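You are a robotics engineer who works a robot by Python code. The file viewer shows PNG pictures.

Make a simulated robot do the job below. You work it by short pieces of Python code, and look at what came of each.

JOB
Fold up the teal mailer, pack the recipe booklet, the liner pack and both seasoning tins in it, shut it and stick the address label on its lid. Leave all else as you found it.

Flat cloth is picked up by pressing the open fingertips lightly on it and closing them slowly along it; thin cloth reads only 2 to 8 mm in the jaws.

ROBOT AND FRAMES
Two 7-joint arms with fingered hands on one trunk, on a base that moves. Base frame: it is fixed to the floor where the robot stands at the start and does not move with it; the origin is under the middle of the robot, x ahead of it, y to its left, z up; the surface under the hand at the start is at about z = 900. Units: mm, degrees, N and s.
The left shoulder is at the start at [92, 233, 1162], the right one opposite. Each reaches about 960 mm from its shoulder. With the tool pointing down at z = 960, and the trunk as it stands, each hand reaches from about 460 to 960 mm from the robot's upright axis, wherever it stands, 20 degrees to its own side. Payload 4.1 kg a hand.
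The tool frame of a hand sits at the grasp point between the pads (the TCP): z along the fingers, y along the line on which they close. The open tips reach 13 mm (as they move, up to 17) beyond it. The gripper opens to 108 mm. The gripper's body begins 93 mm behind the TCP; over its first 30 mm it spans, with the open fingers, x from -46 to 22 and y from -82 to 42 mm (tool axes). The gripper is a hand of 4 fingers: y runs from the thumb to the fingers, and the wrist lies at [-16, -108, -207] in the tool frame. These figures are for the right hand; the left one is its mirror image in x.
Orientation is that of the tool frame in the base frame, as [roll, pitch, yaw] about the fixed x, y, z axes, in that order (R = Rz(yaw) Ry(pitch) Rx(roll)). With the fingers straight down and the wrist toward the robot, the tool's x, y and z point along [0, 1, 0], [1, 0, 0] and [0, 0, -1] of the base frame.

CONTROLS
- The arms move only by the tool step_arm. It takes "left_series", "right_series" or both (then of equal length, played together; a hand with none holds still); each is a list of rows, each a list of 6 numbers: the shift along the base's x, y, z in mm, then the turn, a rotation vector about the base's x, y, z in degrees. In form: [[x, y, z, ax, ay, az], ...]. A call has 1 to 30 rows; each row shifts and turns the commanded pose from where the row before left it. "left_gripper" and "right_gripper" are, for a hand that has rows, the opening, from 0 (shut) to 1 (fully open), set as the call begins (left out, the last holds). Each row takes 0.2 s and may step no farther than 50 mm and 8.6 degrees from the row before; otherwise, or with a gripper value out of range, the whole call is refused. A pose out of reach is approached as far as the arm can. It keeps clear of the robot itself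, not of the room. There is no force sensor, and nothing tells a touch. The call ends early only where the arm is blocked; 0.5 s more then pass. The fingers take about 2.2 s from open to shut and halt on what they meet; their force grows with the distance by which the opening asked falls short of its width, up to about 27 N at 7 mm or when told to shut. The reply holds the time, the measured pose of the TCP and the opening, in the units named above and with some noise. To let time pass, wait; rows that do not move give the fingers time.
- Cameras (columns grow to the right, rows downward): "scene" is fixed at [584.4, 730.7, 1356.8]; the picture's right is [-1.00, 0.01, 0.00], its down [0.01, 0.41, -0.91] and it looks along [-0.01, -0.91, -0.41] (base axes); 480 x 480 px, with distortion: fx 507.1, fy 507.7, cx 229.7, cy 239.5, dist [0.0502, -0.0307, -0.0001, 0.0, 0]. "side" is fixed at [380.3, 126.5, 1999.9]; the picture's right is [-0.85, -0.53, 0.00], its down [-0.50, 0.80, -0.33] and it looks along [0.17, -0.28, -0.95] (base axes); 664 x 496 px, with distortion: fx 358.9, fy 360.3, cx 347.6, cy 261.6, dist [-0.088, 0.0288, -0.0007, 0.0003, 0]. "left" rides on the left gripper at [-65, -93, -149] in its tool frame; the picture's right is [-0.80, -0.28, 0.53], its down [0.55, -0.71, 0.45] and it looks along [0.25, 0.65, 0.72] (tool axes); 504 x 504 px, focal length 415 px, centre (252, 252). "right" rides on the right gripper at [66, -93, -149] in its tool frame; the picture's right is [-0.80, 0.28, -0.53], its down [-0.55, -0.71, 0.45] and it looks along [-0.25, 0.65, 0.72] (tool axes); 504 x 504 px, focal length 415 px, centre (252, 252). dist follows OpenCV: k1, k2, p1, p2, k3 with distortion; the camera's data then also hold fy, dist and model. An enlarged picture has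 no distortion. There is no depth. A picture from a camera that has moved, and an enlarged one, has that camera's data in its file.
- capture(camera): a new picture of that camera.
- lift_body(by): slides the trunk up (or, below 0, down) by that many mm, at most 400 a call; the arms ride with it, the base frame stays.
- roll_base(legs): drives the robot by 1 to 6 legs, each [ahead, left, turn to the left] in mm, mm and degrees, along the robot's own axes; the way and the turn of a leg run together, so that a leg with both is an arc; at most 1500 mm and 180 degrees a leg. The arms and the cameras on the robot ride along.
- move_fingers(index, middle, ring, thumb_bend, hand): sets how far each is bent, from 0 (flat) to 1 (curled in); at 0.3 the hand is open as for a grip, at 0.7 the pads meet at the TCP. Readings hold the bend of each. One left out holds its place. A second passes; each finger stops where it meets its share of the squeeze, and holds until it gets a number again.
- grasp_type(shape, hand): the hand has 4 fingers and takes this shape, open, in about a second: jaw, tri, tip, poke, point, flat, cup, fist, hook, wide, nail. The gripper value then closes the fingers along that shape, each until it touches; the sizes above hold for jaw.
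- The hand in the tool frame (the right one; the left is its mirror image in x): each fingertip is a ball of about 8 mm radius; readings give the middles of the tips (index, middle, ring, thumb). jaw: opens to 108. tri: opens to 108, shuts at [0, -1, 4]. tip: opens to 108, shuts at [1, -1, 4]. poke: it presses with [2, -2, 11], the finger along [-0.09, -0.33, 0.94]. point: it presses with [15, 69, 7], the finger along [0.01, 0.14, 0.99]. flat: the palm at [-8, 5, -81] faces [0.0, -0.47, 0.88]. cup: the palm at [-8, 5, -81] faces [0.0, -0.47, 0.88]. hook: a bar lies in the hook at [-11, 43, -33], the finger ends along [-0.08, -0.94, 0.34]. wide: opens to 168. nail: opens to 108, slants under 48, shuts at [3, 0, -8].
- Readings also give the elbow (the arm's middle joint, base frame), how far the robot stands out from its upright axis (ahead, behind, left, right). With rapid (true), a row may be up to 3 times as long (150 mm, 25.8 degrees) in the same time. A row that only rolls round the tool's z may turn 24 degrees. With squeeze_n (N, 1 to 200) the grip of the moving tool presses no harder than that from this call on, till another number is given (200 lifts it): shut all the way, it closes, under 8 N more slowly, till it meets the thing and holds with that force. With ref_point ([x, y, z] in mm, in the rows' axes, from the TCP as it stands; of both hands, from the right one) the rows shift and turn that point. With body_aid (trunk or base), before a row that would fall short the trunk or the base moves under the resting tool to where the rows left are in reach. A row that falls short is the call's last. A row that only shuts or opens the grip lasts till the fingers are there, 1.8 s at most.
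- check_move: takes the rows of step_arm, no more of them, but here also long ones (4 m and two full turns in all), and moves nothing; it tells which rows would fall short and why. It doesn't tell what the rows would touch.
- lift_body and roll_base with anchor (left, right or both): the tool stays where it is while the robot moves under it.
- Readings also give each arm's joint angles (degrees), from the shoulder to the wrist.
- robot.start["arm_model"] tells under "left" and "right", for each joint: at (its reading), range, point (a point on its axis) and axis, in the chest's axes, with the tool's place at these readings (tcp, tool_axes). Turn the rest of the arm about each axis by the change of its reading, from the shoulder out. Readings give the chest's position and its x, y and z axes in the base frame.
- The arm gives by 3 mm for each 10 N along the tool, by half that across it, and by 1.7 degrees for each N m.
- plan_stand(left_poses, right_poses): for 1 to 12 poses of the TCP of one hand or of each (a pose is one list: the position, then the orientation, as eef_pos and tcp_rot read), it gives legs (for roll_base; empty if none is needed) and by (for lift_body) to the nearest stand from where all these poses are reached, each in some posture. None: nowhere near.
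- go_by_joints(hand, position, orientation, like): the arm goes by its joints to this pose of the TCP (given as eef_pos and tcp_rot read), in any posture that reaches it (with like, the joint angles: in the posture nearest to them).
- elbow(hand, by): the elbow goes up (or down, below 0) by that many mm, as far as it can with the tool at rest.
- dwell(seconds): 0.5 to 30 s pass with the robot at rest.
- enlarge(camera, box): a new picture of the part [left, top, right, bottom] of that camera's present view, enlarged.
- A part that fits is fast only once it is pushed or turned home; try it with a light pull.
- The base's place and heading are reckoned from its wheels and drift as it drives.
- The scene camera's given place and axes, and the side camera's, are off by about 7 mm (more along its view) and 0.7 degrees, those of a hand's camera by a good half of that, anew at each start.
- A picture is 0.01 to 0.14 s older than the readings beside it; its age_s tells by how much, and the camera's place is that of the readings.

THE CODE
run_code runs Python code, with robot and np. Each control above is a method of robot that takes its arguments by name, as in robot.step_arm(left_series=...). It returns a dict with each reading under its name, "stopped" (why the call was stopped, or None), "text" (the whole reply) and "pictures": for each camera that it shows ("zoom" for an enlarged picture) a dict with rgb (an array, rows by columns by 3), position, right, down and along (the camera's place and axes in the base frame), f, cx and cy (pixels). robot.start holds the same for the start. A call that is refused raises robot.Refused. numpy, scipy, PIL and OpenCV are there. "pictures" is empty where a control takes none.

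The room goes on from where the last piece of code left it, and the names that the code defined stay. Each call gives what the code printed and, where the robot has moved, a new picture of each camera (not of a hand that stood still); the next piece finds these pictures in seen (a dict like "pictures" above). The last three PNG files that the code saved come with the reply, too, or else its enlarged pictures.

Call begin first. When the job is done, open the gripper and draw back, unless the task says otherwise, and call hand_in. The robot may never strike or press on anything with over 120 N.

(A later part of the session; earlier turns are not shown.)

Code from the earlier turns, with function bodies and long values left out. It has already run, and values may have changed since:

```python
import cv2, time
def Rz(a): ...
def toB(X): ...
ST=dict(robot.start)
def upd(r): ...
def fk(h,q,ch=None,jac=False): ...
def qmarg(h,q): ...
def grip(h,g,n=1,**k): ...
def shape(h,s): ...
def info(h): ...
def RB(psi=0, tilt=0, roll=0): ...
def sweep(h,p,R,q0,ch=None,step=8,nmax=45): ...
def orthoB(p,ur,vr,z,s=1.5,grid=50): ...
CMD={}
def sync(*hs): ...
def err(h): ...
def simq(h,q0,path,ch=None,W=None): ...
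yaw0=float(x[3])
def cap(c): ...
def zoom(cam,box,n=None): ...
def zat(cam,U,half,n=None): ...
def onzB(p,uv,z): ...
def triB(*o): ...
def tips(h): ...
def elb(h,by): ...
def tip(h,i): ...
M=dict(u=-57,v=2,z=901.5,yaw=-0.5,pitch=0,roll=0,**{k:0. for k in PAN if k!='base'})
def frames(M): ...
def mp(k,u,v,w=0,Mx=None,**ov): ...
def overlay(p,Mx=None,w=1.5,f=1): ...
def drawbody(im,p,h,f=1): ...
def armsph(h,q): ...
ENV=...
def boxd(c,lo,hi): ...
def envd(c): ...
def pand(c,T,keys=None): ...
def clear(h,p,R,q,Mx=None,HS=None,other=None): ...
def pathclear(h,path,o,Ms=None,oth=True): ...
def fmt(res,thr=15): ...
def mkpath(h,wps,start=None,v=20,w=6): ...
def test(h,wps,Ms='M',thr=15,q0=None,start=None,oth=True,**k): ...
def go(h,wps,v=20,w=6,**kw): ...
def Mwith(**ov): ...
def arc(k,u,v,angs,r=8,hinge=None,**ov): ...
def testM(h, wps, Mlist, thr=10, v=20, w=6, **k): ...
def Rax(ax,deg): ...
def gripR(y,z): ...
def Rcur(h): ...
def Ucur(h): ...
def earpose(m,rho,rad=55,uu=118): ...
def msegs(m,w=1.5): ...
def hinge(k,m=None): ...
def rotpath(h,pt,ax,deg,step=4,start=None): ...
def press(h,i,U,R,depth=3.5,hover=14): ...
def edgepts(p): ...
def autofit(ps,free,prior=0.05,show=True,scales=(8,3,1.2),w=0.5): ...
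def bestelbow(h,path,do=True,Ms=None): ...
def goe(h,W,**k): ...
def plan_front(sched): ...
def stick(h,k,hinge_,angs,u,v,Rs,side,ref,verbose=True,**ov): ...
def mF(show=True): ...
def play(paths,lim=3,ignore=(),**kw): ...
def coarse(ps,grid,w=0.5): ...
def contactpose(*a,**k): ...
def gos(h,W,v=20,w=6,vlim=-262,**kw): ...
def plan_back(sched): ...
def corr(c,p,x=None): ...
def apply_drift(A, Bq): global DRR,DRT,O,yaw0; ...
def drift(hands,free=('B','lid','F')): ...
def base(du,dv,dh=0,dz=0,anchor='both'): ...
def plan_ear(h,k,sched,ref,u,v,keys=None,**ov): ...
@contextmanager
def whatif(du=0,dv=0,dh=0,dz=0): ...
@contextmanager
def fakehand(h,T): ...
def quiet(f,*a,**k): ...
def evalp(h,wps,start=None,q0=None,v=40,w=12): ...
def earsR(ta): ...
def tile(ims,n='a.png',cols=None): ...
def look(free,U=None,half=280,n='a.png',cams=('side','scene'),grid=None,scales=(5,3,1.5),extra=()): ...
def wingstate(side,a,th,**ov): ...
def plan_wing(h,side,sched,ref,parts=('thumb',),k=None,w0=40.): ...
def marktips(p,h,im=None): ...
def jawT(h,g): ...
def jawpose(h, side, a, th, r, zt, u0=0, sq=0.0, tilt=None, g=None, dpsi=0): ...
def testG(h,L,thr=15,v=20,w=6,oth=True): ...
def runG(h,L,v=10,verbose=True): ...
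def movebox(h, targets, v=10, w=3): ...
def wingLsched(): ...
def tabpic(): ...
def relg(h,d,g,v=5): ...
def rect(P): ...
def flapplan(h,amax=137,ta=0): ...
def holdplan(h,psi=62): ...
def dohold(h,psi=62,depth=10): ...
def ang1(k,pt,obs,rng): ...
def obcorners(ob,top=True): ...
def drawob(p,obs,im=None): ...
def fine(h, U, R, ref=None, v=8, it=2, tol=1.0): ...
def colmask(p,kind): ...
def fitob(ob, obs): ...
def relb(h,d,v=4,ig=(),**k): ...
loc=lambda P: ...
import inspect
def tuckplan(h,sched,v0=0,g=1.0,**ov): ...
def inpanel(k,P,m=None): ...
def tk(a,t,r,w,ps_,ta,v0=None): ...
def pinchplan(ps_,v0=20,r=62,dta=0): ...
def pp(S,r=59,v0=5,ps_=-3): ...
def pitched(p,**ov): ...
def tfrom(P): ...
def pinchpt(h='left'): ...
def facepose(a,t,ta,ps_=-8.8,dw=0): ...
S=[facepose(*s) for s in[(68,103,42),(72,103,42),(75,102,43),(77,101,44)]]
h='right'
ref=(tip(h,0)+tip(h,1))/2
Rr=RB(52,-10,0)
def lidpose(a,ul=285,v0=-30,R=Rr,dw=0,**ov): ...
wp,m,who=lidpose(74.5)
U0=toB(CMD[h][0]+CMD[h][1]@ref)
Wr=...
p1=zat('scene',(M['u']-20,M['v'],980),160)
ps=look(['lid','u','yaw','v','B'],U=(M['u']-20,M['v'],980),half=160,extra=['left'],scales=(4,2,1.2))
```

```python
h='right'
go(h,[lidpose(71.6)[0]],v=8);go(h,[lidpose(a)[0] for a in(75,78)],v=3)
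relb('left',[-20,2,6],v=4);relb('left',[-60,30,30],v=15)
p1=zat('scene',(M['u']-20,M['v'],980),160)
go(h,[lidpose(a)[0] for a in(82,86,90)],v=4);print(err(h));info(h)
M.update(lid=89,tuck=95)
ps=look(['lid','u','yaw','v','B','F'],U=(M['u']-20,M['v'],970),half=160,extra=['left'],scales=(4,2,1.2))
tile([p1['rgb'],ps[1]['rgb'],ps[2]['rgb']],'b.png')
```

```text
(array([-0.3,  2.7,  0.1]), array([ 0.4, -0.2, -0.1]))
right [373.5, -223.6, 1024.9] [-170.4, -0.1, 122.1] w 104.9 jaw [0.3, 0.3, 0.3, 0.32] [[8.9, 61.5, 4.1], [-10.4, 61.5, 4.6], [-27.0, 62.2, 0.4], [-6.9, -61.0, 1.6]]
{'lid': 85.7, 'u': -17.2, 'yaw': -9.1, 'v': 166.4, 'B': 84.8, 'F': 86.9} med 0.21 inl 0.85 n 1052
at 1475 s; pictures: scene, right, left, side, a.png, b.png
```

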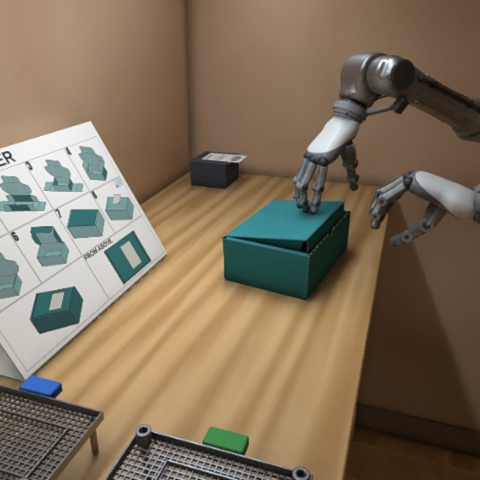

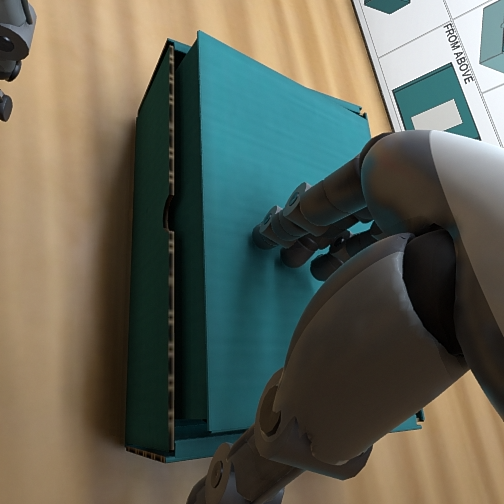

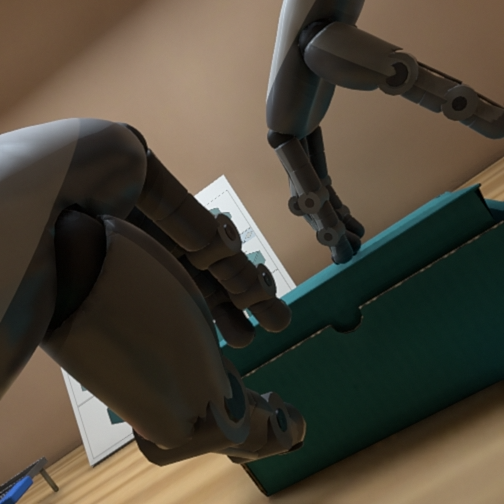

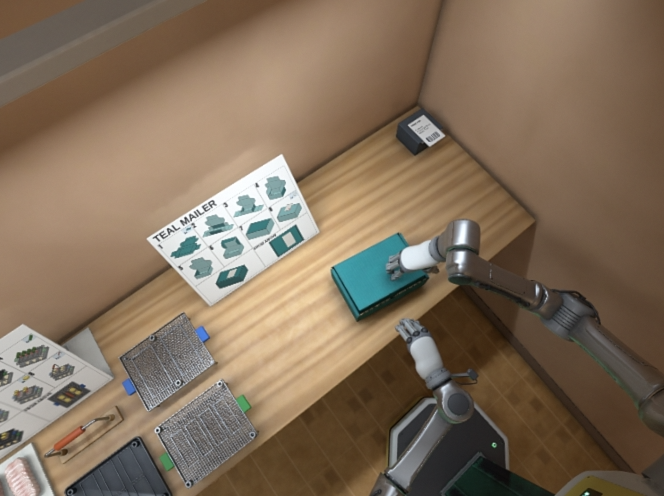

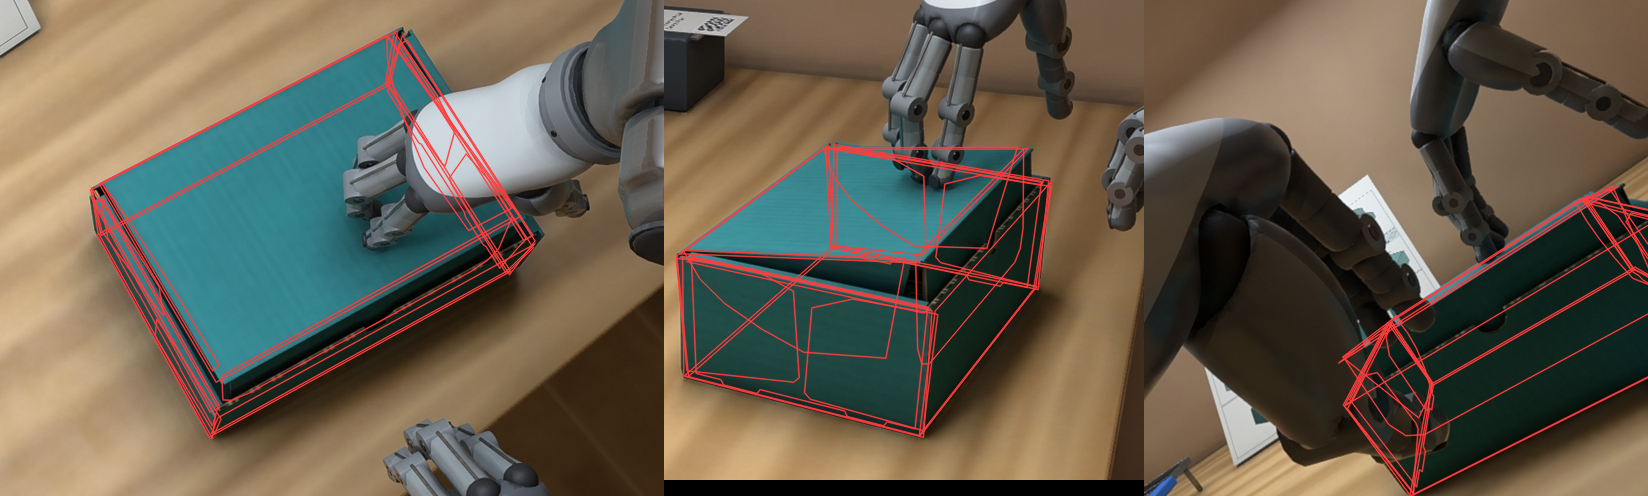

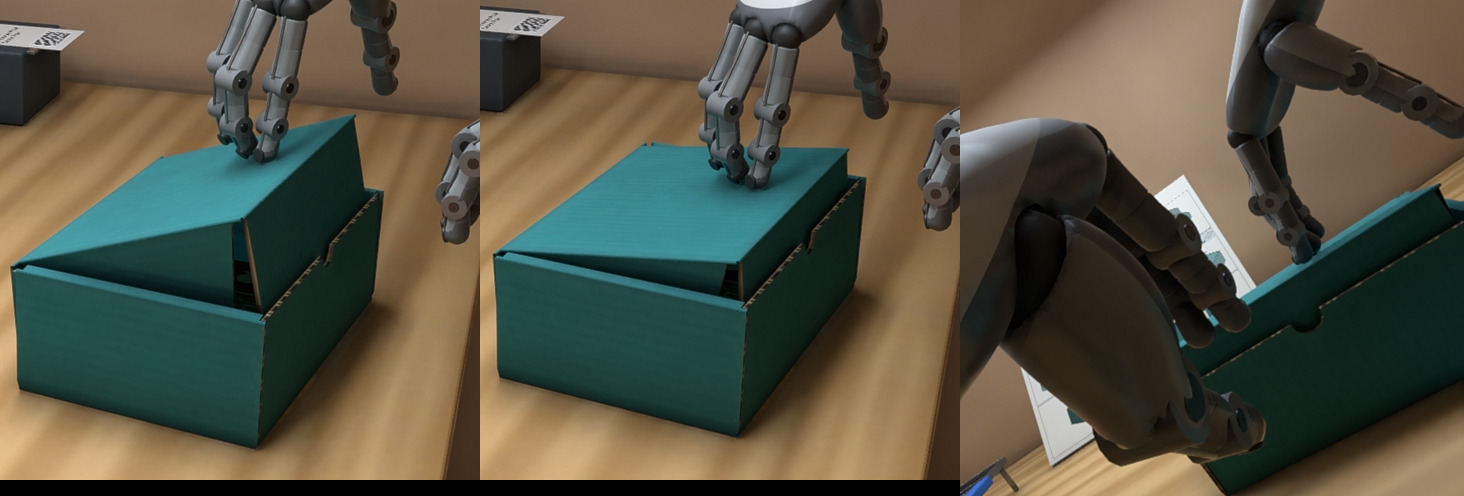

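```python
h='right'
cur=inpanel('lid',toB(CMD[h][0]+CMD[h][1]@ref))[0];print(cur,inpanel('lid',tips(h)))
def lp(a,Bv,dw=0): return (mp('lid',cur[0],cur[1],cur[2]+dw,Mx=Mwith(lid=a,B=Bv)),Rr,ref)
go(h,[lp(88,86),lp(89.5,87.5),lp(90,89.5)],v=3);print(err(h));info(h)
M.update(lid=89.5,B=88.5,tuck=91)
ps=look(['lid','u','yaw','v','B','F'],U=(M['u']-20,M['v'],960),half=150,extra=['left'],scales=(4,2,1.2))
tile([p['rgb'] for p in ps],'b.png')
```

```text
[283.5 -30.1  -5. ] [[ 291.   -18.6   -4.5]
 [ 274.3  -28.1   -6.8]
 [ 260.   -34.9  -13.3]
 [ 338.7 -131.6  -19.7]]
(array([0.6, 3. , 1.1]), array([ 0.2, -0.2, -0.3]))
right [366.2, -219.1, 1007.6] [-170.3, 0.0, 121.9] w 104.3 jaw [0.3, 0.3, 0.3, 0.32] [[8.9, 61.5, 4.1], [-10.4, 61.5, 4.6], [-27.0, 62.2, 0.4], [-6.9, -61.0, 1.6]]
{'lid': 90.3, 'u': -17.3, 'yaw': -9.0, 'v': 166.7, 'B': 86.8, 'F': 89.7} med 0.18 inl 0.84 n 999
at 1478 s; pictures: scene, right, side, a.png, b.png
```

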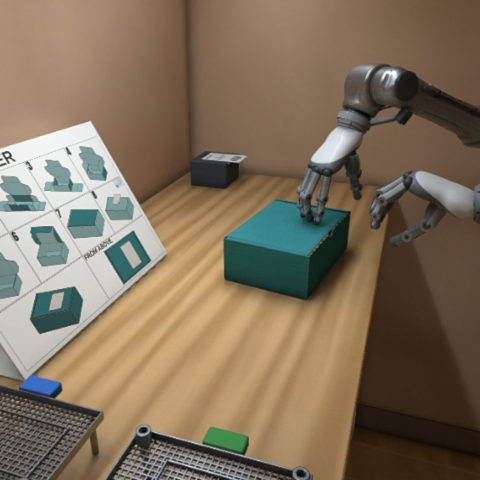

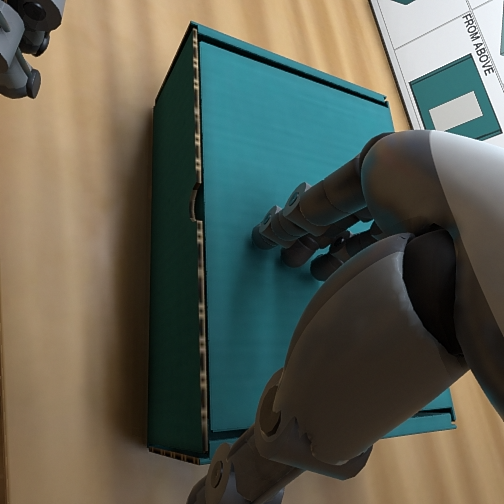

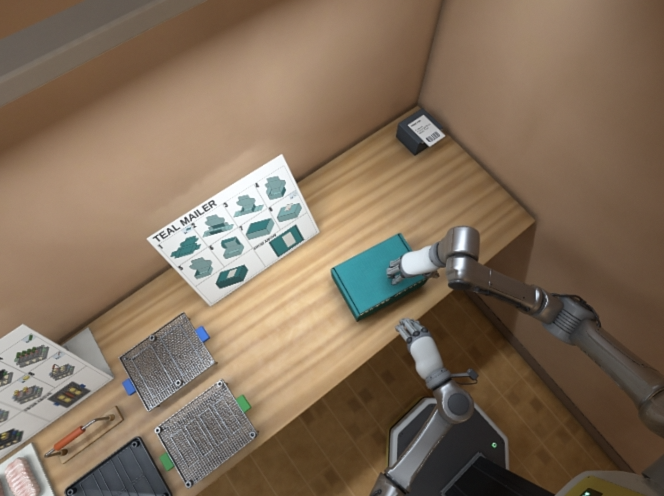

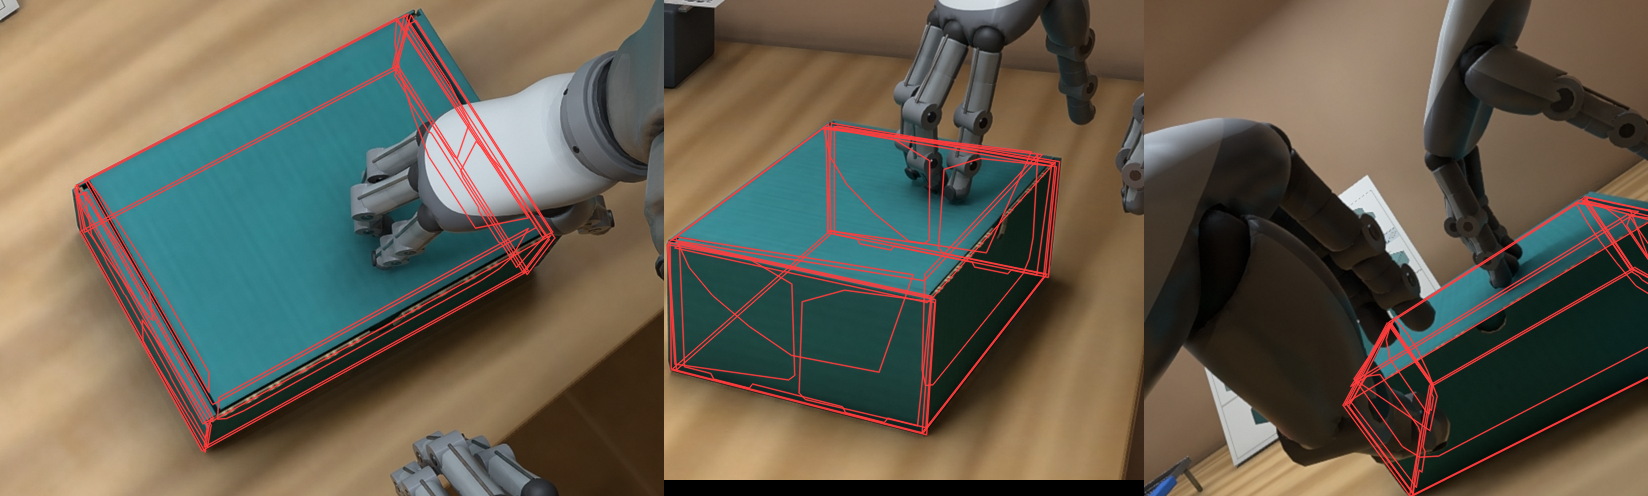

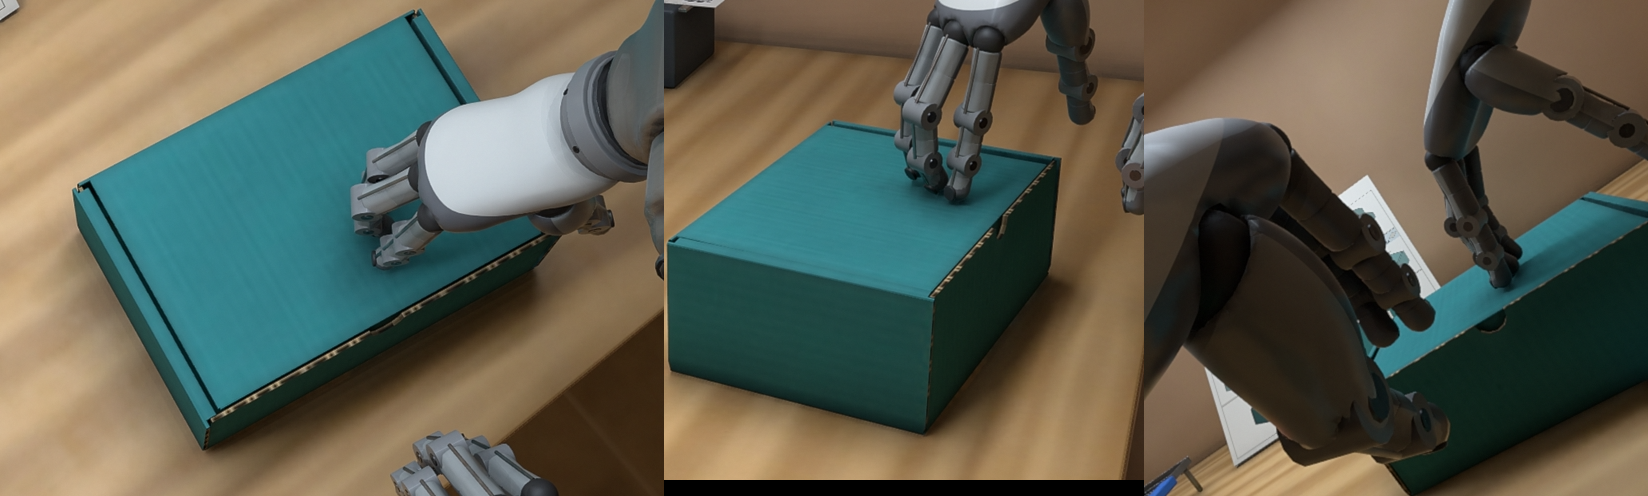

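```python
h='right'
relb(h,[-1,0,-3],v=2);print(err(h));info(h)
p1=zat('scene',(M['u']-20,M['v'],960),130)
relb(h,[0,0,15],v=3);relb(h,[0,-20,70],v=15);upd(robot.dwell(seconds=3))
ps=look(['lid','u','yaw','v','B','F'],U=(M['u']-20,M['v'],960),half=130,extra=['left'],scales=(4,2,1.2))
tile([p1['rgb'],ps[1]['rgb'],ps[0]['rgb']],'b.png')
```

```text
(array([-0.3,  2.5,  2.6]), array([ 0.3, -0.4, -0.4]))
right [364.3, -219.0, 1006.1] [-170.5, 0.1, 121.8] w 105.1 jaw [0.3, 0.3, 0.3, 0.32] [[8.9, 61.5, 4.1], [-10.4, 61.5, 4.6], [-27.0, 62.2, 0.4], [-6.9, -61.0, 1.6]]
{'lid': 88.3, 'u': -17.4, 'yaw': -9.0, 'v': 166.6, 'B': 86.8, 'F': 89.9} med 0.22 inl 0.81 n 1133
at 1484 s; pictures: scene, right, side, a.png, b.png
```

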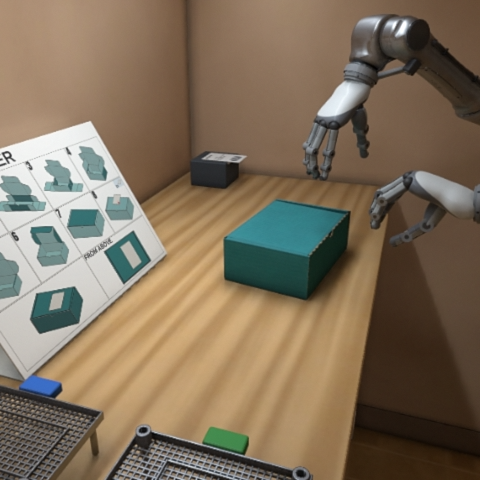

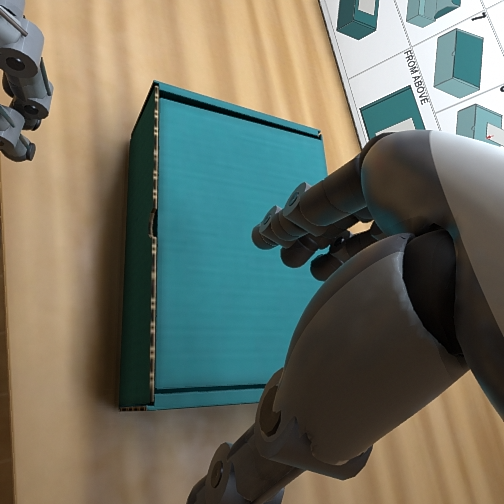

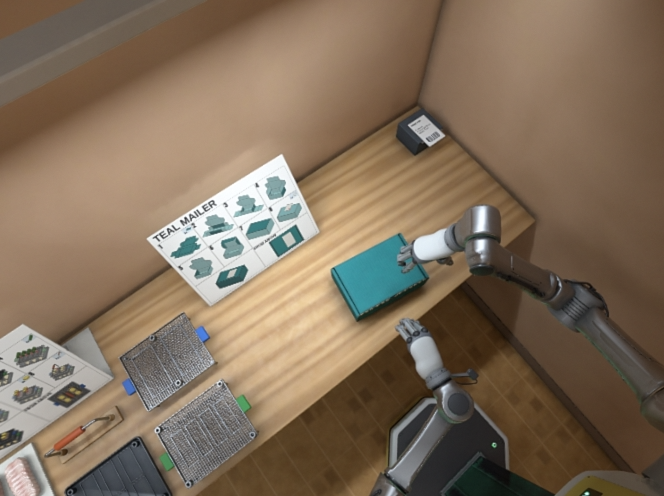

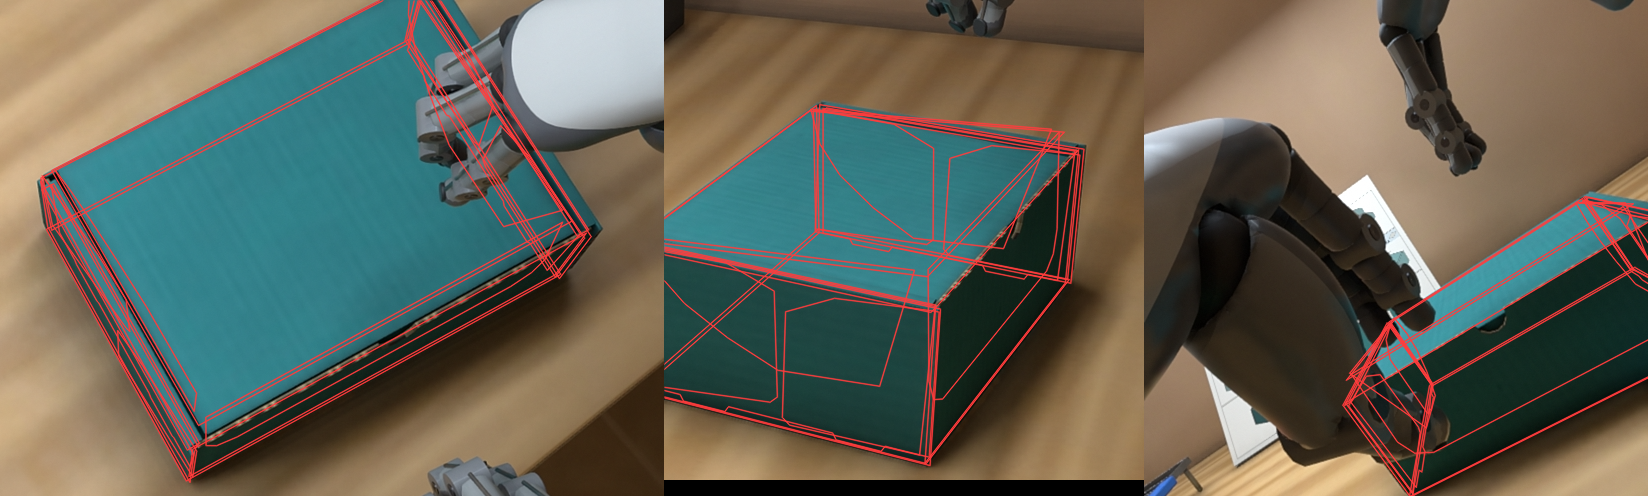

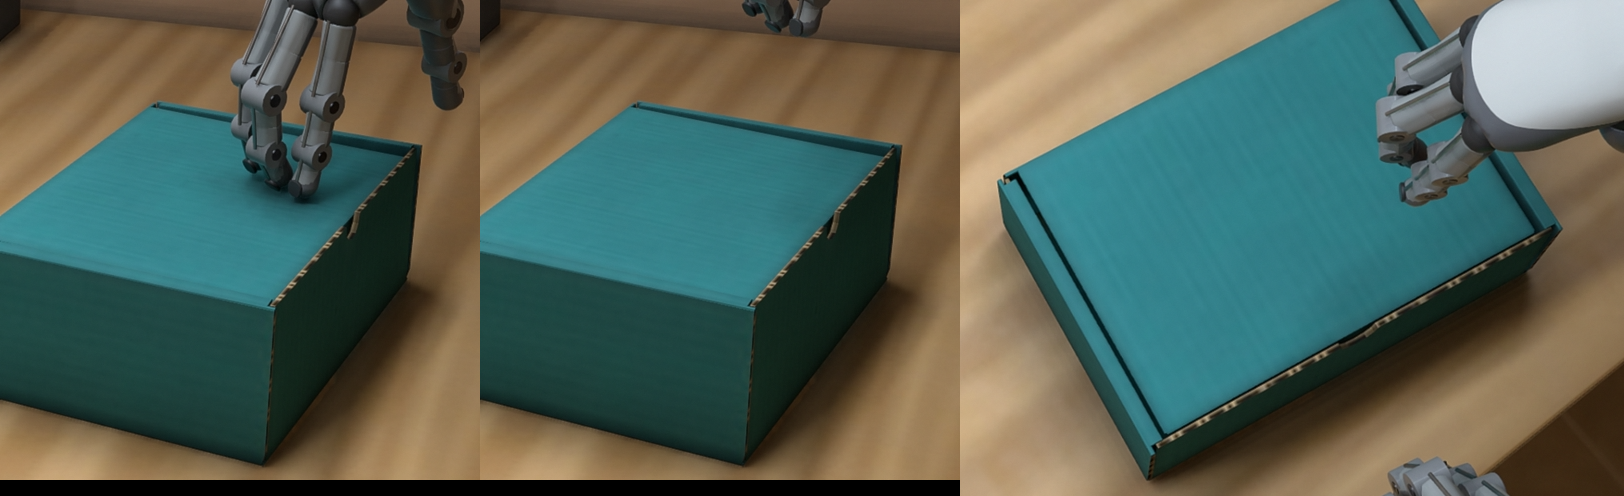

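```python
M.update(lid=94.3,B=87,tuck=89,F=90)
a=zat('side',(310,-296,950),110);b=zat('scene',(310,-296,950),110)
tile([a['rgb'],b['rgb']],'a.png')
c=zoom('side',[235,190,318,265]);d=zoom('scene',[85,170,170,290])
tile([c['rgb'],d['rgb']],'b.png')
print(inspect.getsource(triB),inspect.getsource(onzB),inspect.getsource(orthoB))
```

```text
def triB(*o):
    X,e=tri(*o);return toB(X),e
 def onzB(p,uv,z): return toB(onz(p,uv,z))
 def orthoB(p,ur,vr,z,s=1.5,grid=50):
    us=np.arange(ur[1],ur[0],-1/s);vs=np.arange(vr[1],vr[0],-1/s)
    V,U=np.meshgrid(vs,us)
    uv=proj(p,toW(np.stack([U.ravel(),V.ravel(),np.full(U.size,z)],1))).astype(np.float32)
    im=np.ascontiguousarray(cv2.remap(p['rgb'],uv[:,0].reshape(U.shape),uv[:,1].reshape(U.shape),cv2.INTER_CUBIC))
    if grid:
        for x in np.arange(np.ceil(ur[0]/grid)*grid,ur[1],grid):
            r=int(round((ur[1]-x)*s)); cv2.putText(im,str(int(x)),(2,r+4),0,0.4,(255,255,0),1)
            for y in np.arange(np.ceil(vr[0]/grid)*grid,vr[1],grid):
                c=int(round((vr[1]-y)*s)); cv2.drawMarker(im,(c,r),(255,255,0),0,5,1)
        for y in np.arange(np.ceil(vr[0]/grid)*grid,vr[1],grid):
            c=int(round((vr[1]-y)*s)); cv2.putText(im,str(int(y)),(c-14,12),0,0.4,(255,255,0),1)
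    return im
at 1484 s; pictures: a.png, b.png
```

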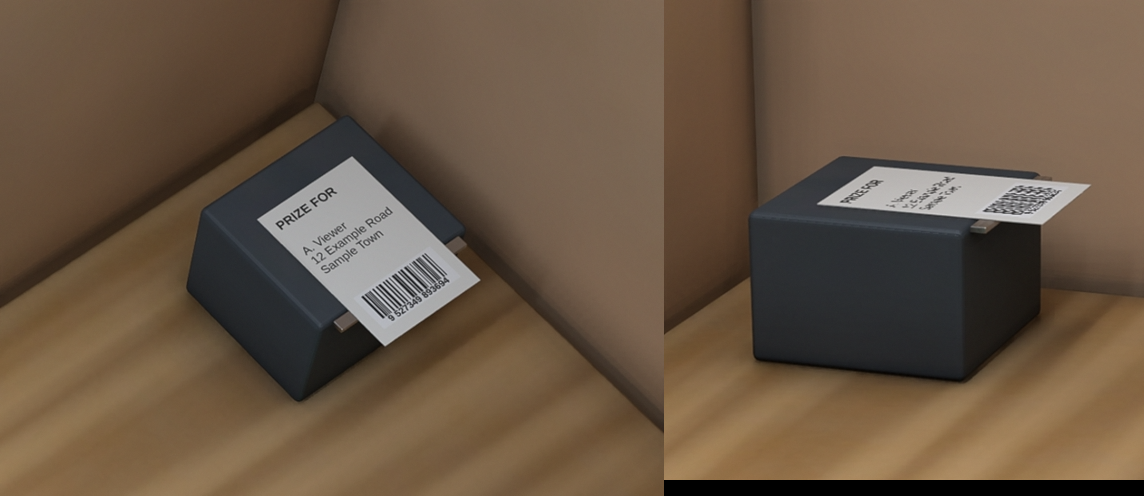

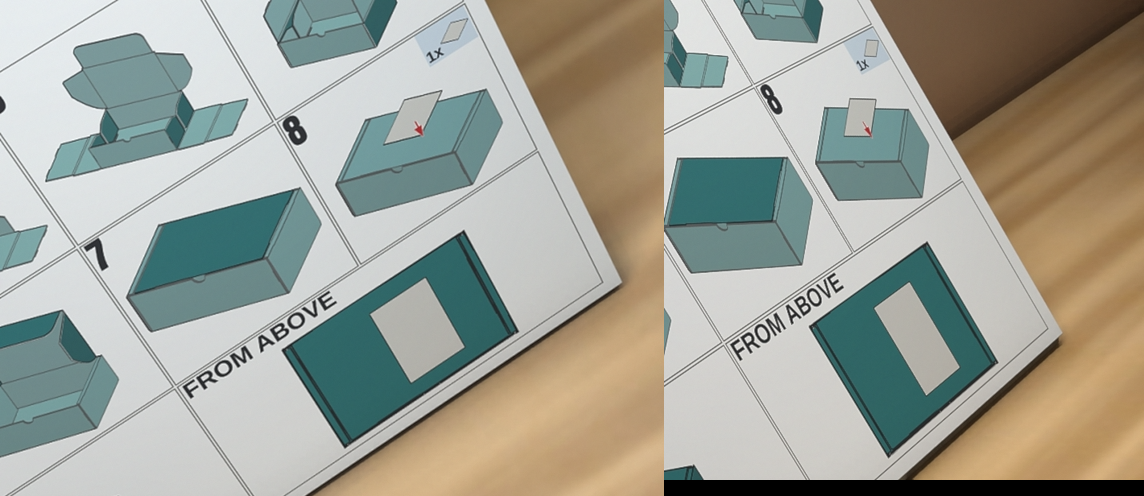

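```python
for src,lab in[([(283,349),(464,231),(518,333),(345,447)],[(370,314),(426,278),(465,347),(411,383)]),([(810,326),(927,242),(998,363),(889,457)],[(874,308),(910,282),(960,368),(926,396)])]:
    Hm=cv2.getPerspectiveTransform(np.float32(src),np.float32([(82,121),(82,-121),(-82,-121),(-82,121)]))
    q=cv2.perspectiveTransform(np.float32([lab]),Hm)[0];print(q,q.mean(0))
LC=[]
for s,t in zip([(257,220),(353,156),(481,280),(386,347)],[(153,205),(209,166),(427,184),(394,224)]):
    X,e=triB((a,s),(b,t));LC.append(X);print(X,e)
LC=np.array(LC);print([np.linalg.norm(LC[i]-LC[i-1]) for i in range(4)])
for n,s,t in[('bar L front',(342,332),(973+2-664,234)),('foot FL',(299,401),(964-664,380)),('foot BL',(187,289),(754-664,359)),('top FL',(322,325),(966-664,228))]:
    print(n,triB((a,s),(b,t)))
```

```text
[[ 57.1  17.6]
 [ 56.4 -57.6]
 [-56.2 -58.3]
 [-56.8  17.1]] [  0.1 -20.3]
[[ 56.9  18. ]
 [ 56.3 -57.9]
 [-57.3 -56.7]
 [-56.8  18.6]] [ -0.2 -19.5]
[ 344.3 -262.9  974.8] [0.2 0.2]
[ 344.7 -339.7  975.2] [0.7 0.7]
[ 229.7 -338.8  975.7] [0.4 0.4]
[ 225.2 -262.2  976.7] [2.9 2.9]
[np.float64(119.1373203389504), np.float64(76.80325492948799), np.float64(114.96949242839311), np.float64(76.81241565697222)]
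bar L front (array([ 257.5, -252.7,  970.2]), array([2.6, 2.6]))
foot FL (array([ 263.2, -243.1,  901.3]), array([0.4, 0.4]))
foot BL (array([ 371.1, -242.5,  900.7]), array([0.5, 0.5]))
top FL (array([ 262.2, -243.1,  976.1]), array([0.9, 0.9]))
at 1484 s; pictures: none, as the robot has not moved
```

```python
c=zoom('side',[195,250,275,305]);d=zoom('scene',[20,270,100,350])
tile([c['rgb'],d['rgb']],'b.png')
ENV['disp']=([255,-360,900],[373,-241,977])
print(robot.start['arm_model']['right'] if len(str(robot.start['arm_model']['right']))<1500 else '');print({k:v for k,v in ST.items() if 'stand' in k or 'robot' in k or 'chest' in k})
```

```text
{'at': [44.8, 90.92, -3.18, 119.08, -90.77, 93.91, -138.64], 'range': [[-66.0, 170.0], [-23.0, 147.0], [-147.0, 147.0], [2.0, 144.0], [-164.0, 164.0], [-115.0, 115.0], [-172.0, 172.0]], 'point': [[65.9, -164.2, 0.7], [81.2, -236.0, 6.9], [103.8, -348.0, 17.9], [180.1, -602.8, 63.5], [255.5, -556.8, 129.5], [345.7, -359.8, 217.2], [379.0, -359.8, 173.5]], 'axis': [[-0.0011, -0.955, 0.2967], [-0.7072, -0.2091, -0.6754], [0.1971, -0.9757, 0.0957], [-0.6387, -0.0537, 0.7676], [0.5542, 0.6598, 0.5074], [-0.525, 0.7501, -0.402], [0.6066, -0.0015, -0.795]], 'slides': [False, False, False, False, False, False, False], 'tcp': [455.2, -343.9, 10.9], 'tool_axes': [[0.0003, 1.0, -0.0016], [1.0, -0.0003, 0.0061], [0.0061, -0.0016, -1.0]]}
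{'robot x, y, heading': [-201.9, 168.1, -16.7], 'stands out': [729.0, 289.0, 354.0, 489.0], 'chest position': [-193.3, 164.0, 1406.9], 'chest axes': [[0.9571, -0.2898, -0.0038], [0.2898, 0.9571, 0.001], [0.0033, -0.002, 1.0]]}
at 1484 s; pictures: b.png
```

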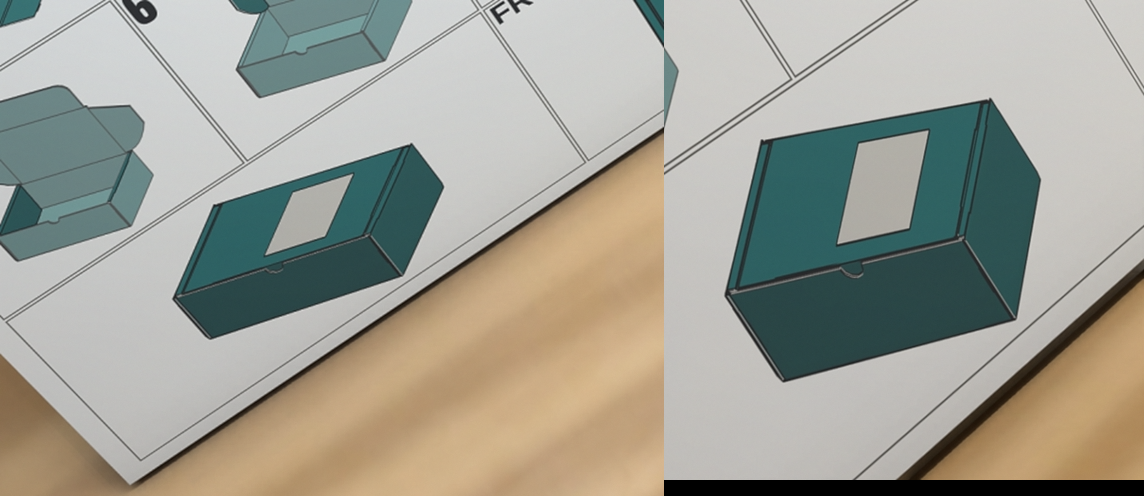

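```python
h='left';shape(h,'jaw');grip(h,1.0,squeeze_n=200);sync(h)
go(h,[(Ucur(h)+[0,60,90],None,None),(np.array([-130,420,1130.]),RB(-25,15),None)],v=25)
h='right';gos(h,[(Ucur(h)+[0,-60,40],None,None),(np.array([-20,-120,1120.]),RB(10,30),None)],v=20,vlim=-285)
refp=np.array([0,-0.5,3.5])
def pickplan(ps_,ta=62,P=np.array([243,-301,976.])):
    R=RB(ps_,ta);d=Rz(ps_)@[1,0,0]
    return [(P-d*130+[0,0,70],R,refp),(P-d*60,R,refp),(P,R,refp),(P-d*10+[0,0,60],R,refp),(P-d*120+[0,0,110],R,refp)]
for du,dv,dh,dz in[(160,-60,0,-100),(160,-120,-10,-100),(220,-120,-10,-50),(220,-160,-5,-100),(160,-160,-15,-150)]:
  with whatif(du,dv,dh,dz):
    for ps_ in(0,-12):
      with fakehand(h,jawT(h,0.2)):
        print((du,dv,dh,dz),ps_);b=bestelbow(h,mkpath(h,pickplan(ps_)),do=False);test(h,pickplan(ps_),thr=25)
```

```text
whatif left err 17 [ 106.   86. -136.  143.  -10.  -31.  112.] elb [-376.  787. 1457.]
  whatif right err 0 [  8.  27.  11. 140.  28. -79.  12.] elb [-420. -193.  977.]
(160, -60, 0, -100) 0
right elbow by 0 marg 3 env 30
right marg 6 err 0.1 vmin -317 elbclr 67 q [  8.2  27.8  20.4 102.2  48.5 -20.3 -19.9] elb [-417.1 -201.2  981.9]
   n 31 mid-disp:9@19 idx-disp:9@19 ring-disp:11@19 thumb-disp:13@19
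(160, -60, 0, -100) -12
right elbow by 0 marg 3 env 21
right marg 6 err 0.0 vmin -279 elbclr 39 q [ 13.7  11.9  23.2 104.4  14.3 -22.3  -6.4] elb [-384.3  -98.9  952.8]
   n 31 idx-disp:8@19 mid-disp:9@19 thumb-disp:13@19 ring-disp:14@19 fore-table:21@15
  whatif left err 0 [ -4. 129. -34. 143. -34. -22. 140.] elb [-424.  687. 1532.]
  whatif right err 0 [ 19.  15.  -8. 136.  15. -83.  12.] elb [-405. -199.  968.]
(160, -120, -10, -100) 0
right elbow by -6 marg 8 env 30
right marg 10 err 0.1 vmin -317 elbclr 59 q [ 17.3  18.5   5.  100.3  29.  -19.1  -8.7] elb [-419.7 -225.2  971.7]
   n 31 mid-disp:9@19 idx-disp:9@19 ring-disp:11@19 thumb-disp:13@19
(160, -120, -10, -100) -12
right elbow by -6 marg 8 env 23
right marg 10 err 0.0 vmin -279 elbclr 38 q [ 19.9   2.    9.7  99.4  -2.7 -19.6   2.1] elb [-394.3 -120.   957.2]
   n 31 idx-disp:8@19 mid-disp:9@19 thumb-disp:13@19 ring-disp:14@19 fore-table:18@15
  whatif left err 4 [-25. 136. -31. 143. -61. -38. 163.] elb [-313.  655. 1598.]
  whatif right err 0 [  6.  13.  -9. 143.  12. -78.   7.] elb [-433. -179.  988.]
(220, -120, -10, -50) 0
right elbow by 0 marg 1 env 30
right marg 4 err 0.0 vmin -317 elbclr 57 q [  7.   18.9   3.9 105.8  33.2 -14.2 -12.2] elb [-430.1 -224.7 1002.5]
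   n 31 mid-disp:9@19 idx-disp:9@19 ring-disp:11@19 thumb-disp:13@19
(220, -120, -10, -50) -12
right elbow by 0 marg 1 env 31
right marg 4 err 0.0 vmin -279 elbclr 39 q [  9.6   0.3   8.9 105.8   4.1 -16.   -4.6] elb [-400.5 -106.9  984.5]
   n 31 idx-disp:8@19 mid-disp:9@19 thumb-disp:13@19 ring-disp:14@19
  whatif left err 0 [  9. 130. -47. 143. -54. -16. 154.] elb [-441.  658. 1539.]
  whatif right err 5 [  96.   82. -135.  143.  -26.  -61.  127.] elb [-276. -448. 1426.]
(220, -160, -5, -100) 0
right elbow by 0 marg -14 env -125
right marg 1 err 0.0 vmin -472 elbclr 226 q [  64.2   80.4 -111.1  102.3  -59.3  -67.8  156.4] elb [-291.9 -471.8 1323.9]
   n 31 elbow-wallR:-130@30 upper-wallR:-113@30 fore-wallR:-102@30 wrist-wallR:-17@19 mid-disp:9@19 idx-disp:9@19 ring-disp:11@19 thumb-disp:13@19 wrist-table:23@16 fore-table:24@16
(220, -160, -5, -100) -12
right elbow by 0 marg -14 env -106
right marg 2 err 0.0 vmin -447 elbclr 248 q [  77.    70.6 -128.4  109.6  -39.1  -88.2  148.7] elb [-225.8 -432.1 1338.8]
   n 31 elbow-wallR:-105@1 upper-wallR:-88@1 fore-wallR:-46@30 idx-disp:8@19 mid-disp:9@19 wrist-table:10@15 fore-table:11@15 thumb-disp:13@19 ring-disp:14@19
  whatif left err 0 [ 48. 137. -82. 142. -34.  -3. 134.] elb [-515.  646. 1473.]
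  whatif right err 0 [ 30.  10. -16. 134.  10. -91.  16.] elb [-362. -220.  945.]
(160, -160, -15, -150) 0
right elbow by -5 marg 10 env 15
right marg 11 err 0.0 vmin -317 elbclr 61 q [ 23.8  12.9  -1.  102.2  16.2 -25.2   0.4] elb [-403.5 -243.8  929. ]
   n 31 mid-disp:9@19 idx-disp:9@19 fore-table:9@16 ring-disp:11@19 thumb-disp:13@19 elbow-table:18@19
(160, -160, -15, -150) -12
right elbow by -5 marg 10 env -5
right marg 11 err 0.0 vmin -279 elbclr 37 q [ 24.8  -1.    1.   99.5 -15.7 -24.9  13.5] elb [-386.  -154.   920.9]
   n 31 fore-table:-9@15 elbow-table:2@18 idx-disp:8@19 mid-disp:9@19 thumb-disp:13@19 ring-disp:14@19 wrist-table:23@15
at 1493 s; pictures: scene, right, left, side
```

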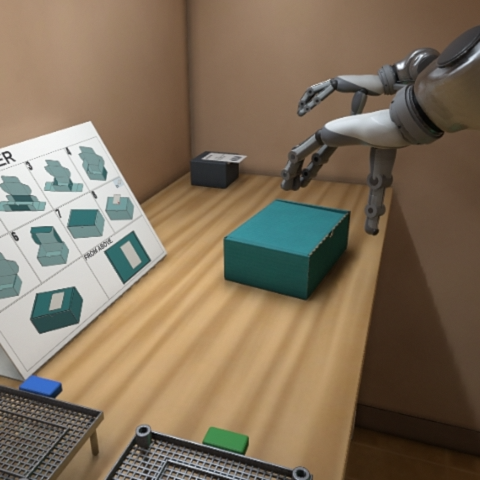

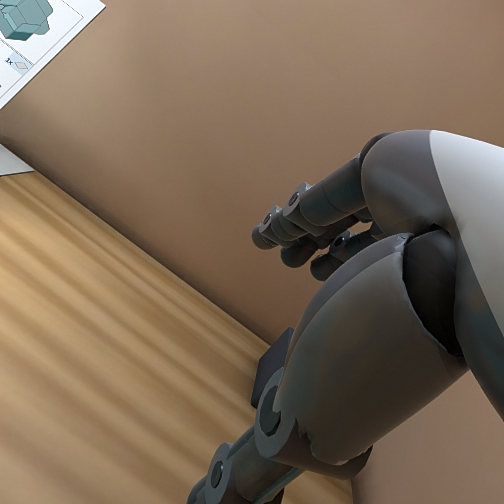

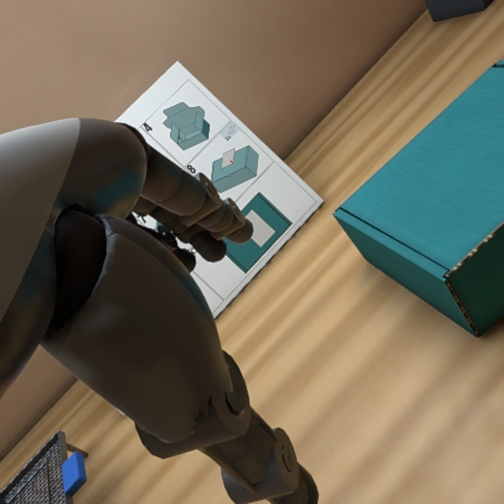

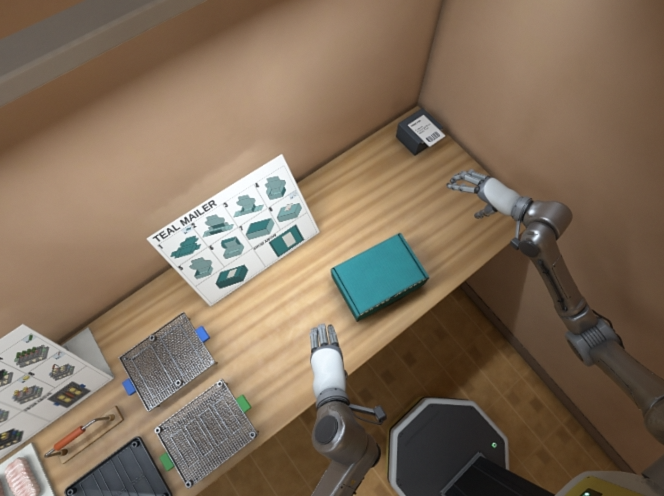

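```python
def placeplan(ps_,ta=60):
    R=RB(M['yaw']+ps_,ta);P=mp('base',-45,-20,84+50)
    return [(P+[-30,-40,70],R,refp),(P,R,refp),(P+[0,0,-20],RB(M['yaw']+ps_,ta+12),refp),(P+[-50,0,-20],RB(M['yaw']+ps_,ta+12),refp)]
for du,dv,dh,dz in[(0,0,0,0),(0,0,0,-80),(0,-80,0,-60),(50,-80,0,-40)]:
  with whatif(du,dv,dh,dz):
    for ps_ in(0,-10):
      with fakehand(h,jawT(h,0.2)):
        print((du,dv,dh,dz),ps_);p_,o_=test(h,pickplan(ps_),thr=25);test(h,placeplan(ps_),thr=25,q0=o_[-1][0],start=p_[-1],oth=False)
```

```text
whatif left err 0 [ 48.  55. -64. 122.  22. -55.  61.] elb [-446.  790. 1281.]
  whatif right err 0 [ 18.  27.   9. 103.  32. -56.  -4.] elb [-514. -123. 1095.]
(0, 0, 0, 0) 0
right marg 4 err 329.1 vmin -317 elbclr 179 q [  48.    34.4   61.1   23.1   90.4  -45.5 -114.6] elb [-370.9 -143.1 1237.6]
   n 31 mid-disp:9@19 idx-disp:9@19 ring-disp:11@19 thumb-disp:13@19 wrist-wallR:21@11 fore-wallR:22@11
right marg 1 err 1.5 vmin -299 elbclr 145 q [   1.8    7.6  -22.4   79.8 -124.6  -44.8  130.1] elb [-629.5    3.8 1027.2]
   n 35 thumb-F:-4@31 thumb-tuck:-3@31 thumb-lid:-3@31
(0, 0, 0, 0) -10
right marg 1 err 578.0 vmin -484 elbclr 174 q [ 51.2  29.   39.3   3.3 -32.8  41.7  20.5] elb [-343.1  -95.5 1240.7]
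   n 31 wrist-wallR:-31@17 idx-disp:8@19 mid-disp:9@19 ring-disp:13@19 thumb-disp:13@19 fore-wallR:21@17
right marg 1 err 7.9 vmin -246 elbclr 140 q [   1.4   -2.   -16.2   76.5 -129.8  -49.2  125.5] elb [-634.5   64.6 1025.7]
   n 34 thumb-F:-4@30 thumb-tuck:-3@30 thumb-lid:-3@30
  whatif left err 0 [ 56.  58. -61. 127.  33. -60.  61.] elb [-430.  797. 1255.]
  whatif right err 0 [ 22.  31.  10. 108.  33. -65.   1.] elb [-484. -141. 1042.]
(0, 0, 0, -80) 0
right marg 3 err 116.9 vmin -337 elbclr 119 q [  51.8   48.2   -4.4   11.8  159.6  -42.4 -120.9] elb [-365.4 -181.  1222.2]
   n 31 wrist-table:-28@17 wrist-wallR:-5@30 fore-wallR:-4@30 mid-disp:9@19 idx-disp:9@19 ring-disp:11@19 thumb-disp:13@19
right marg 4 err 299.7 vmin -332 elbclr 95 q [  44.9   13.4    6.8   11.8  159.6  -57.3 -128.5] elb [-363.1    5.1 1089.4]
   n 35 wrist-table:-66@30 fore-table:-56@34 wrist-R1:-14@28 wrist-base:-14@28 wrist-FR:-10@28 wrist-R3:-8@28 thumb-F:-4@31 thumb-tuck:-3@31 thumb-lid:-3@31 wrist-F:-3@30 wrist-wallR:-1@0 fore-wallR:-0@0 wrist-DR:7@28 wrist-tuck:12@28 wrist-BR:12@26
(0, 0, 0, -80) -10
right marg 1 err 306.5 vmin -421 elbclr 126 q [  54.9   43.7    7.9    3.9  161.1  -42.4 -137.1] elb [-347.4 -157.6 1225.3]
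   n 31 idx-disp:8@19 mid-disp:9@19 ring-disp:13@19 thumb-disp:13@19 wrist-wallR:16@18
right marg 2 err 325.8 vmin -286 elbclr 116 q [  50.6   11.3   13.     3.9  161.1  -48.1 -140.2] elb [-340.5   25.9 1116.4]
   n 34 wrist-table:-65@33 wrist-base:-49@28 wrist-FR:-49@25 wrist-R3:-47@26 wrist-R1:-47@25 fore-table:-43@33 wrist-DR:-41@26 wrist-F:-25@32 wrist-tuck:-24@29 wrist-BR:-24@22 wrist-R2:-9@22 wrist-lid:-6@22 thumb-F:-4@30 thumb-tuck:-3@30 thumb-lid:-3@30 fore-R1:6@27 fore-base:6@33 fore-FR:9@27 fore-F:13@33 fore-R3:13@27 fore-BR:15@27 fore-R2:18@27 fore-DR:21@27
  whatif left err 0 [ 51.  69. -60. 126.  35. -48.  56.] elb [-486.  763. 1293.]
  whatif right err 0 [ 23.  22.   5. 111.  22. -66.   5.] elb [-480. -165. 1036.]
(0, -80, 0, -60) 0
right marg 2 err 121.4 vmin -352 elbclr 142 q [ 44.6  61.  -58.9  67.7 110.8  32.7 -29.8] elb [-424.1 -318.8 1236.4]
   n 31 mid-disp:9@19 idx-disp:9@19 ring-disp:11@19 wrist-wallR:13@17 thumb-disp:13@19 elbow-wallR:23@30
right marg 17 err 0.0 vmin -338 elbclr 114 q [ 39.6  27.4 -77.1 106.6 115.   97.7 -88.2] elb [-403.7 -146.5 1086.4]
   n 35 thumb-F:-4@31 thumb-tuck:-3@31 thumb-lid:-3@31 elbow-wallR:4@5 upper-wallR:21@5
(0, -80, 0, -60) -10
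right marg 14 err 186.2 vmin -297 elbclr 107 q [ 42.5   5.5  50.3  73.4  51.4 -26.8 -70.3] elb [-385.6  -50.5 1082.2]
   n 31 idx-disp:8@19 mid-disp:9@19 ring-disp:13@19 thumb-disp:13@19
right marg 1 err 0.2 vmin -246 elbclr 126 q [   5.2   -7.3  -23.6   78.9 -122.   -52.5  110.5] elb [-614.5   25.5  972.9]
   n 34 thumb-F:-4@30 thumb-tuck:-3@30 thumb-lid:-3@30
  whatif left err 0 [ 44.  71. -60. 133.  28. -50.  61.] elb [-467.  777. 1301.]
  whatif right err 0 [ 16.  21.   5. 119.  21. -67.   5.] elb [-477. -166. 1033.]
(50, -80, 0, -40) 0
right marg 19 err 84.3 vmin -346 elbclr 129 q [ 37.4  65.7 -56.6  78.5 113.8  37.2 -34.4] elb [-413.4 -346.5 1254.3]
   n 31 elbow-wallR:-4@30 mid-disp:9@19 idx-disp:9@19 ring-disp:11@19 upper-wallR:13@30 thumb-disp:13@19
right marg 15 err 0.0 vmin -357 elbclr 102 q [ 32.2  26.5 -77.2 110.  107.1  97.8 -91.1] elb [-395.5 -152.1 1073.7]
   n 35 elbow-wallR:-15@4 thumb-F:-4@31 thumb-tuck:-3@31 thumb-lid:-3@31 upper-wallR:2@4
(50, -80, 0, -40) -10
right marg 1 err 36.0 vmin -332 elbclr 106 q [ 31.1  59.4 -39.6  83.3 129.9  38.7 -63.2] elb [-421.8 -331.9 1211.2]
   n 31 idx-disp:8@19 mid-disp:9@19 elbow-wallR:10@30 ring-disp:13@19 thumb-disp:13@19
right marg 17 err 0.0 vmin -336 elbclr 136 q [ 25.7  18.6 -68.7 105.3 100.3  97.6 -97.9] elb [-432.7 -111.2 1038.1]
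   n 34 thumb-F:-4@30 thumb-tuck:-3@30 thumb-lid:-3@30 elbow-wallR:6@2 upper-wallR:23@2
at 1493 s; pictures: none, as the robot has not moved
```

```python
import itertools,io,contextlib
res=[]
for du,dv,dh,dz in itertools.product((110,170),(20,-50,-120),(-10,),(0,-60,-120)):
  with contextlib.redirect_stdout(io.StringIO()):
   with whatif(du,dv,dh,dz):
    q0=np.array(ST['right_joint angles']);p,R,pts=fk(h,q0);S=sweep(h,p,R,q0,step=12,nmax=4)
    for ps_,ta in((0,58),(8,58)):
      with fakehand(h,jawT(h,0.2)):
        path=mkpath(h,pickplan(ps_,ta),v=30,w=8)
        for q,(p_,R_,pt_) in S:
            o=simq(h,q,path);m=min(qmarg(h,x[0]) for x in o);E_=max(x[1] for x in o);q6=max(x[0][5] for x in o)
            if E_>1: continue
            env=min([d for (k,e),(d,_) in pathclear(h,path,o,M,False).items() if k in('wrist','fore','elbow','upper','cam','palm')]+[40])
            res.append((min(m,-q6,env*0.7),(du,dv,dh,dz),ps_,ta,round(pt_[3][2]-pts[3][2]),round(m),round(q6),round(env)))
res.sort(key=lambda r:-r[0])
for r in res[:14]: print(r)
```

```text
Traceback (most recent call last):
  File "code274", line 10, in <module>
    for q,(p_,R_,pt_) in S:
          ^^^^^^^^^^^
ValueError: too many values to unpack (expected 3)
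at 1493 s; pictures: none, as the robot has not moved
```

```python
res=[]
for du,dv,dh,dz in itertools.product((110,170),(20,-50,-120),(-10,),(0,-60,-120)):
  with contextlib.redirect_stdout(io.StringIO()):
   with whatif(du,dv,dh,dz):
    q0=np.array(ST['right_joint angles']);p,R,pts=fk(h,q0);S=sweep(h,p,R,q0,step=12,nmax=3)
    for ps_,ta in((0,58),(8,58)):
      with fakehand(h,jawT(h,0.2)):
        path=mkpath(h,pickplan(ps_,ta),v=30,w=8)
        for q,pt_ in S:
            o=simq(h,q,path);m=min(qmarg(h,x[0]) for x in o);E_=max(x[1] for x in o);q6=max(x[0][5] for x in o)
            if E_>1: continue
            env=min([d for (k,e),(d,_) in pathclear(h,path,o,M,False).items() if k in('wrist','fore','elbow','upper','cam','palm')]+[40])
            res.append((round(min(m,-q6,env*0.7)),(du,dv,dh,dz),ps_,ta,round(pt_[3][2]-pts[3][2]),round(m),round(q6),round(env)))
res.sort(key=lambda r:-r[0])
for r in res[:14]: print(r)
```

```text
(17, (170, 20, -10, -120), 0, 58, -24, 17, -36, 40)
(16, (170, 20, -10, -120), 0, 58, -23, 16, -31, 40)
(16, (170, 20, -10, -120), 0, 58, -15, 16, -25, 40)
(15, (170, 20, -10, -120), 0, 58, 0, 16, -15, 40)
(14, (170, -50, -10, -60), 0, 58, -12, 14, -25, 40)
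(14, (170, -50, -10, -60), 0, 58, -14, 14, -16, 40)
(11, (170, -50, -10, -120), 0, 58, -14, 11, -28, 40)
(11, (170, -50, -10, -120), 0, 58, -16, 11, -21, 40)
(10, (170, -120, -10, -60), 0, 58, 2, 12, -10, 40)
(9, (170, -120, -10, -120), 0, 58, -3, 9, -18, 37)
(9, (170, -120, -10, -120), 0, 58, -9, 9, -10, 40)
(7, (170, -50, -10, -60), 0, 58, -10, 14, -7, 38)
(7, (170, -50, -10, -120), 0, 58, -12, 11, -7, 40)
(6, (110, -120, -10, -120), 0, 58, -1, 19, -6, 40)
at 1493 s; pictures: none, as the robot has not moved
```

```python
go('left',[(np.array([-190,520,1210.]),RB(-20,15),None)],v=25)
elb('right',-25)
print('before',toB(np.r_[ST['robot x, y, heading'][:2],0]),ST['robot x, y, heading'][2]-yaw0)
base(170,0,-10,-100,anchor='right');print(Ucur('left'),Ucur('right'),toB(ST['right_elbow']),ST['right_joint angles'])
ps=[cap('left'),cap('right')]
tile([overlay(p) for p in ps],'a.png')
```

```text
before [-759.6  274.5    0. ] 3.122851074941135
robot [-587.3  275.2    0. ] -6.677148925058866 1309.1
[  12.9  419.6 1108.2] [ -20.3 -115.5 1123.6] [-413.1 -114.8  971. ] [17.2, 18.9, 12.6, 133.5, 32.8, -83.9, -1.1]
at 1502 s; pictures: scene, left, side, a.png
```

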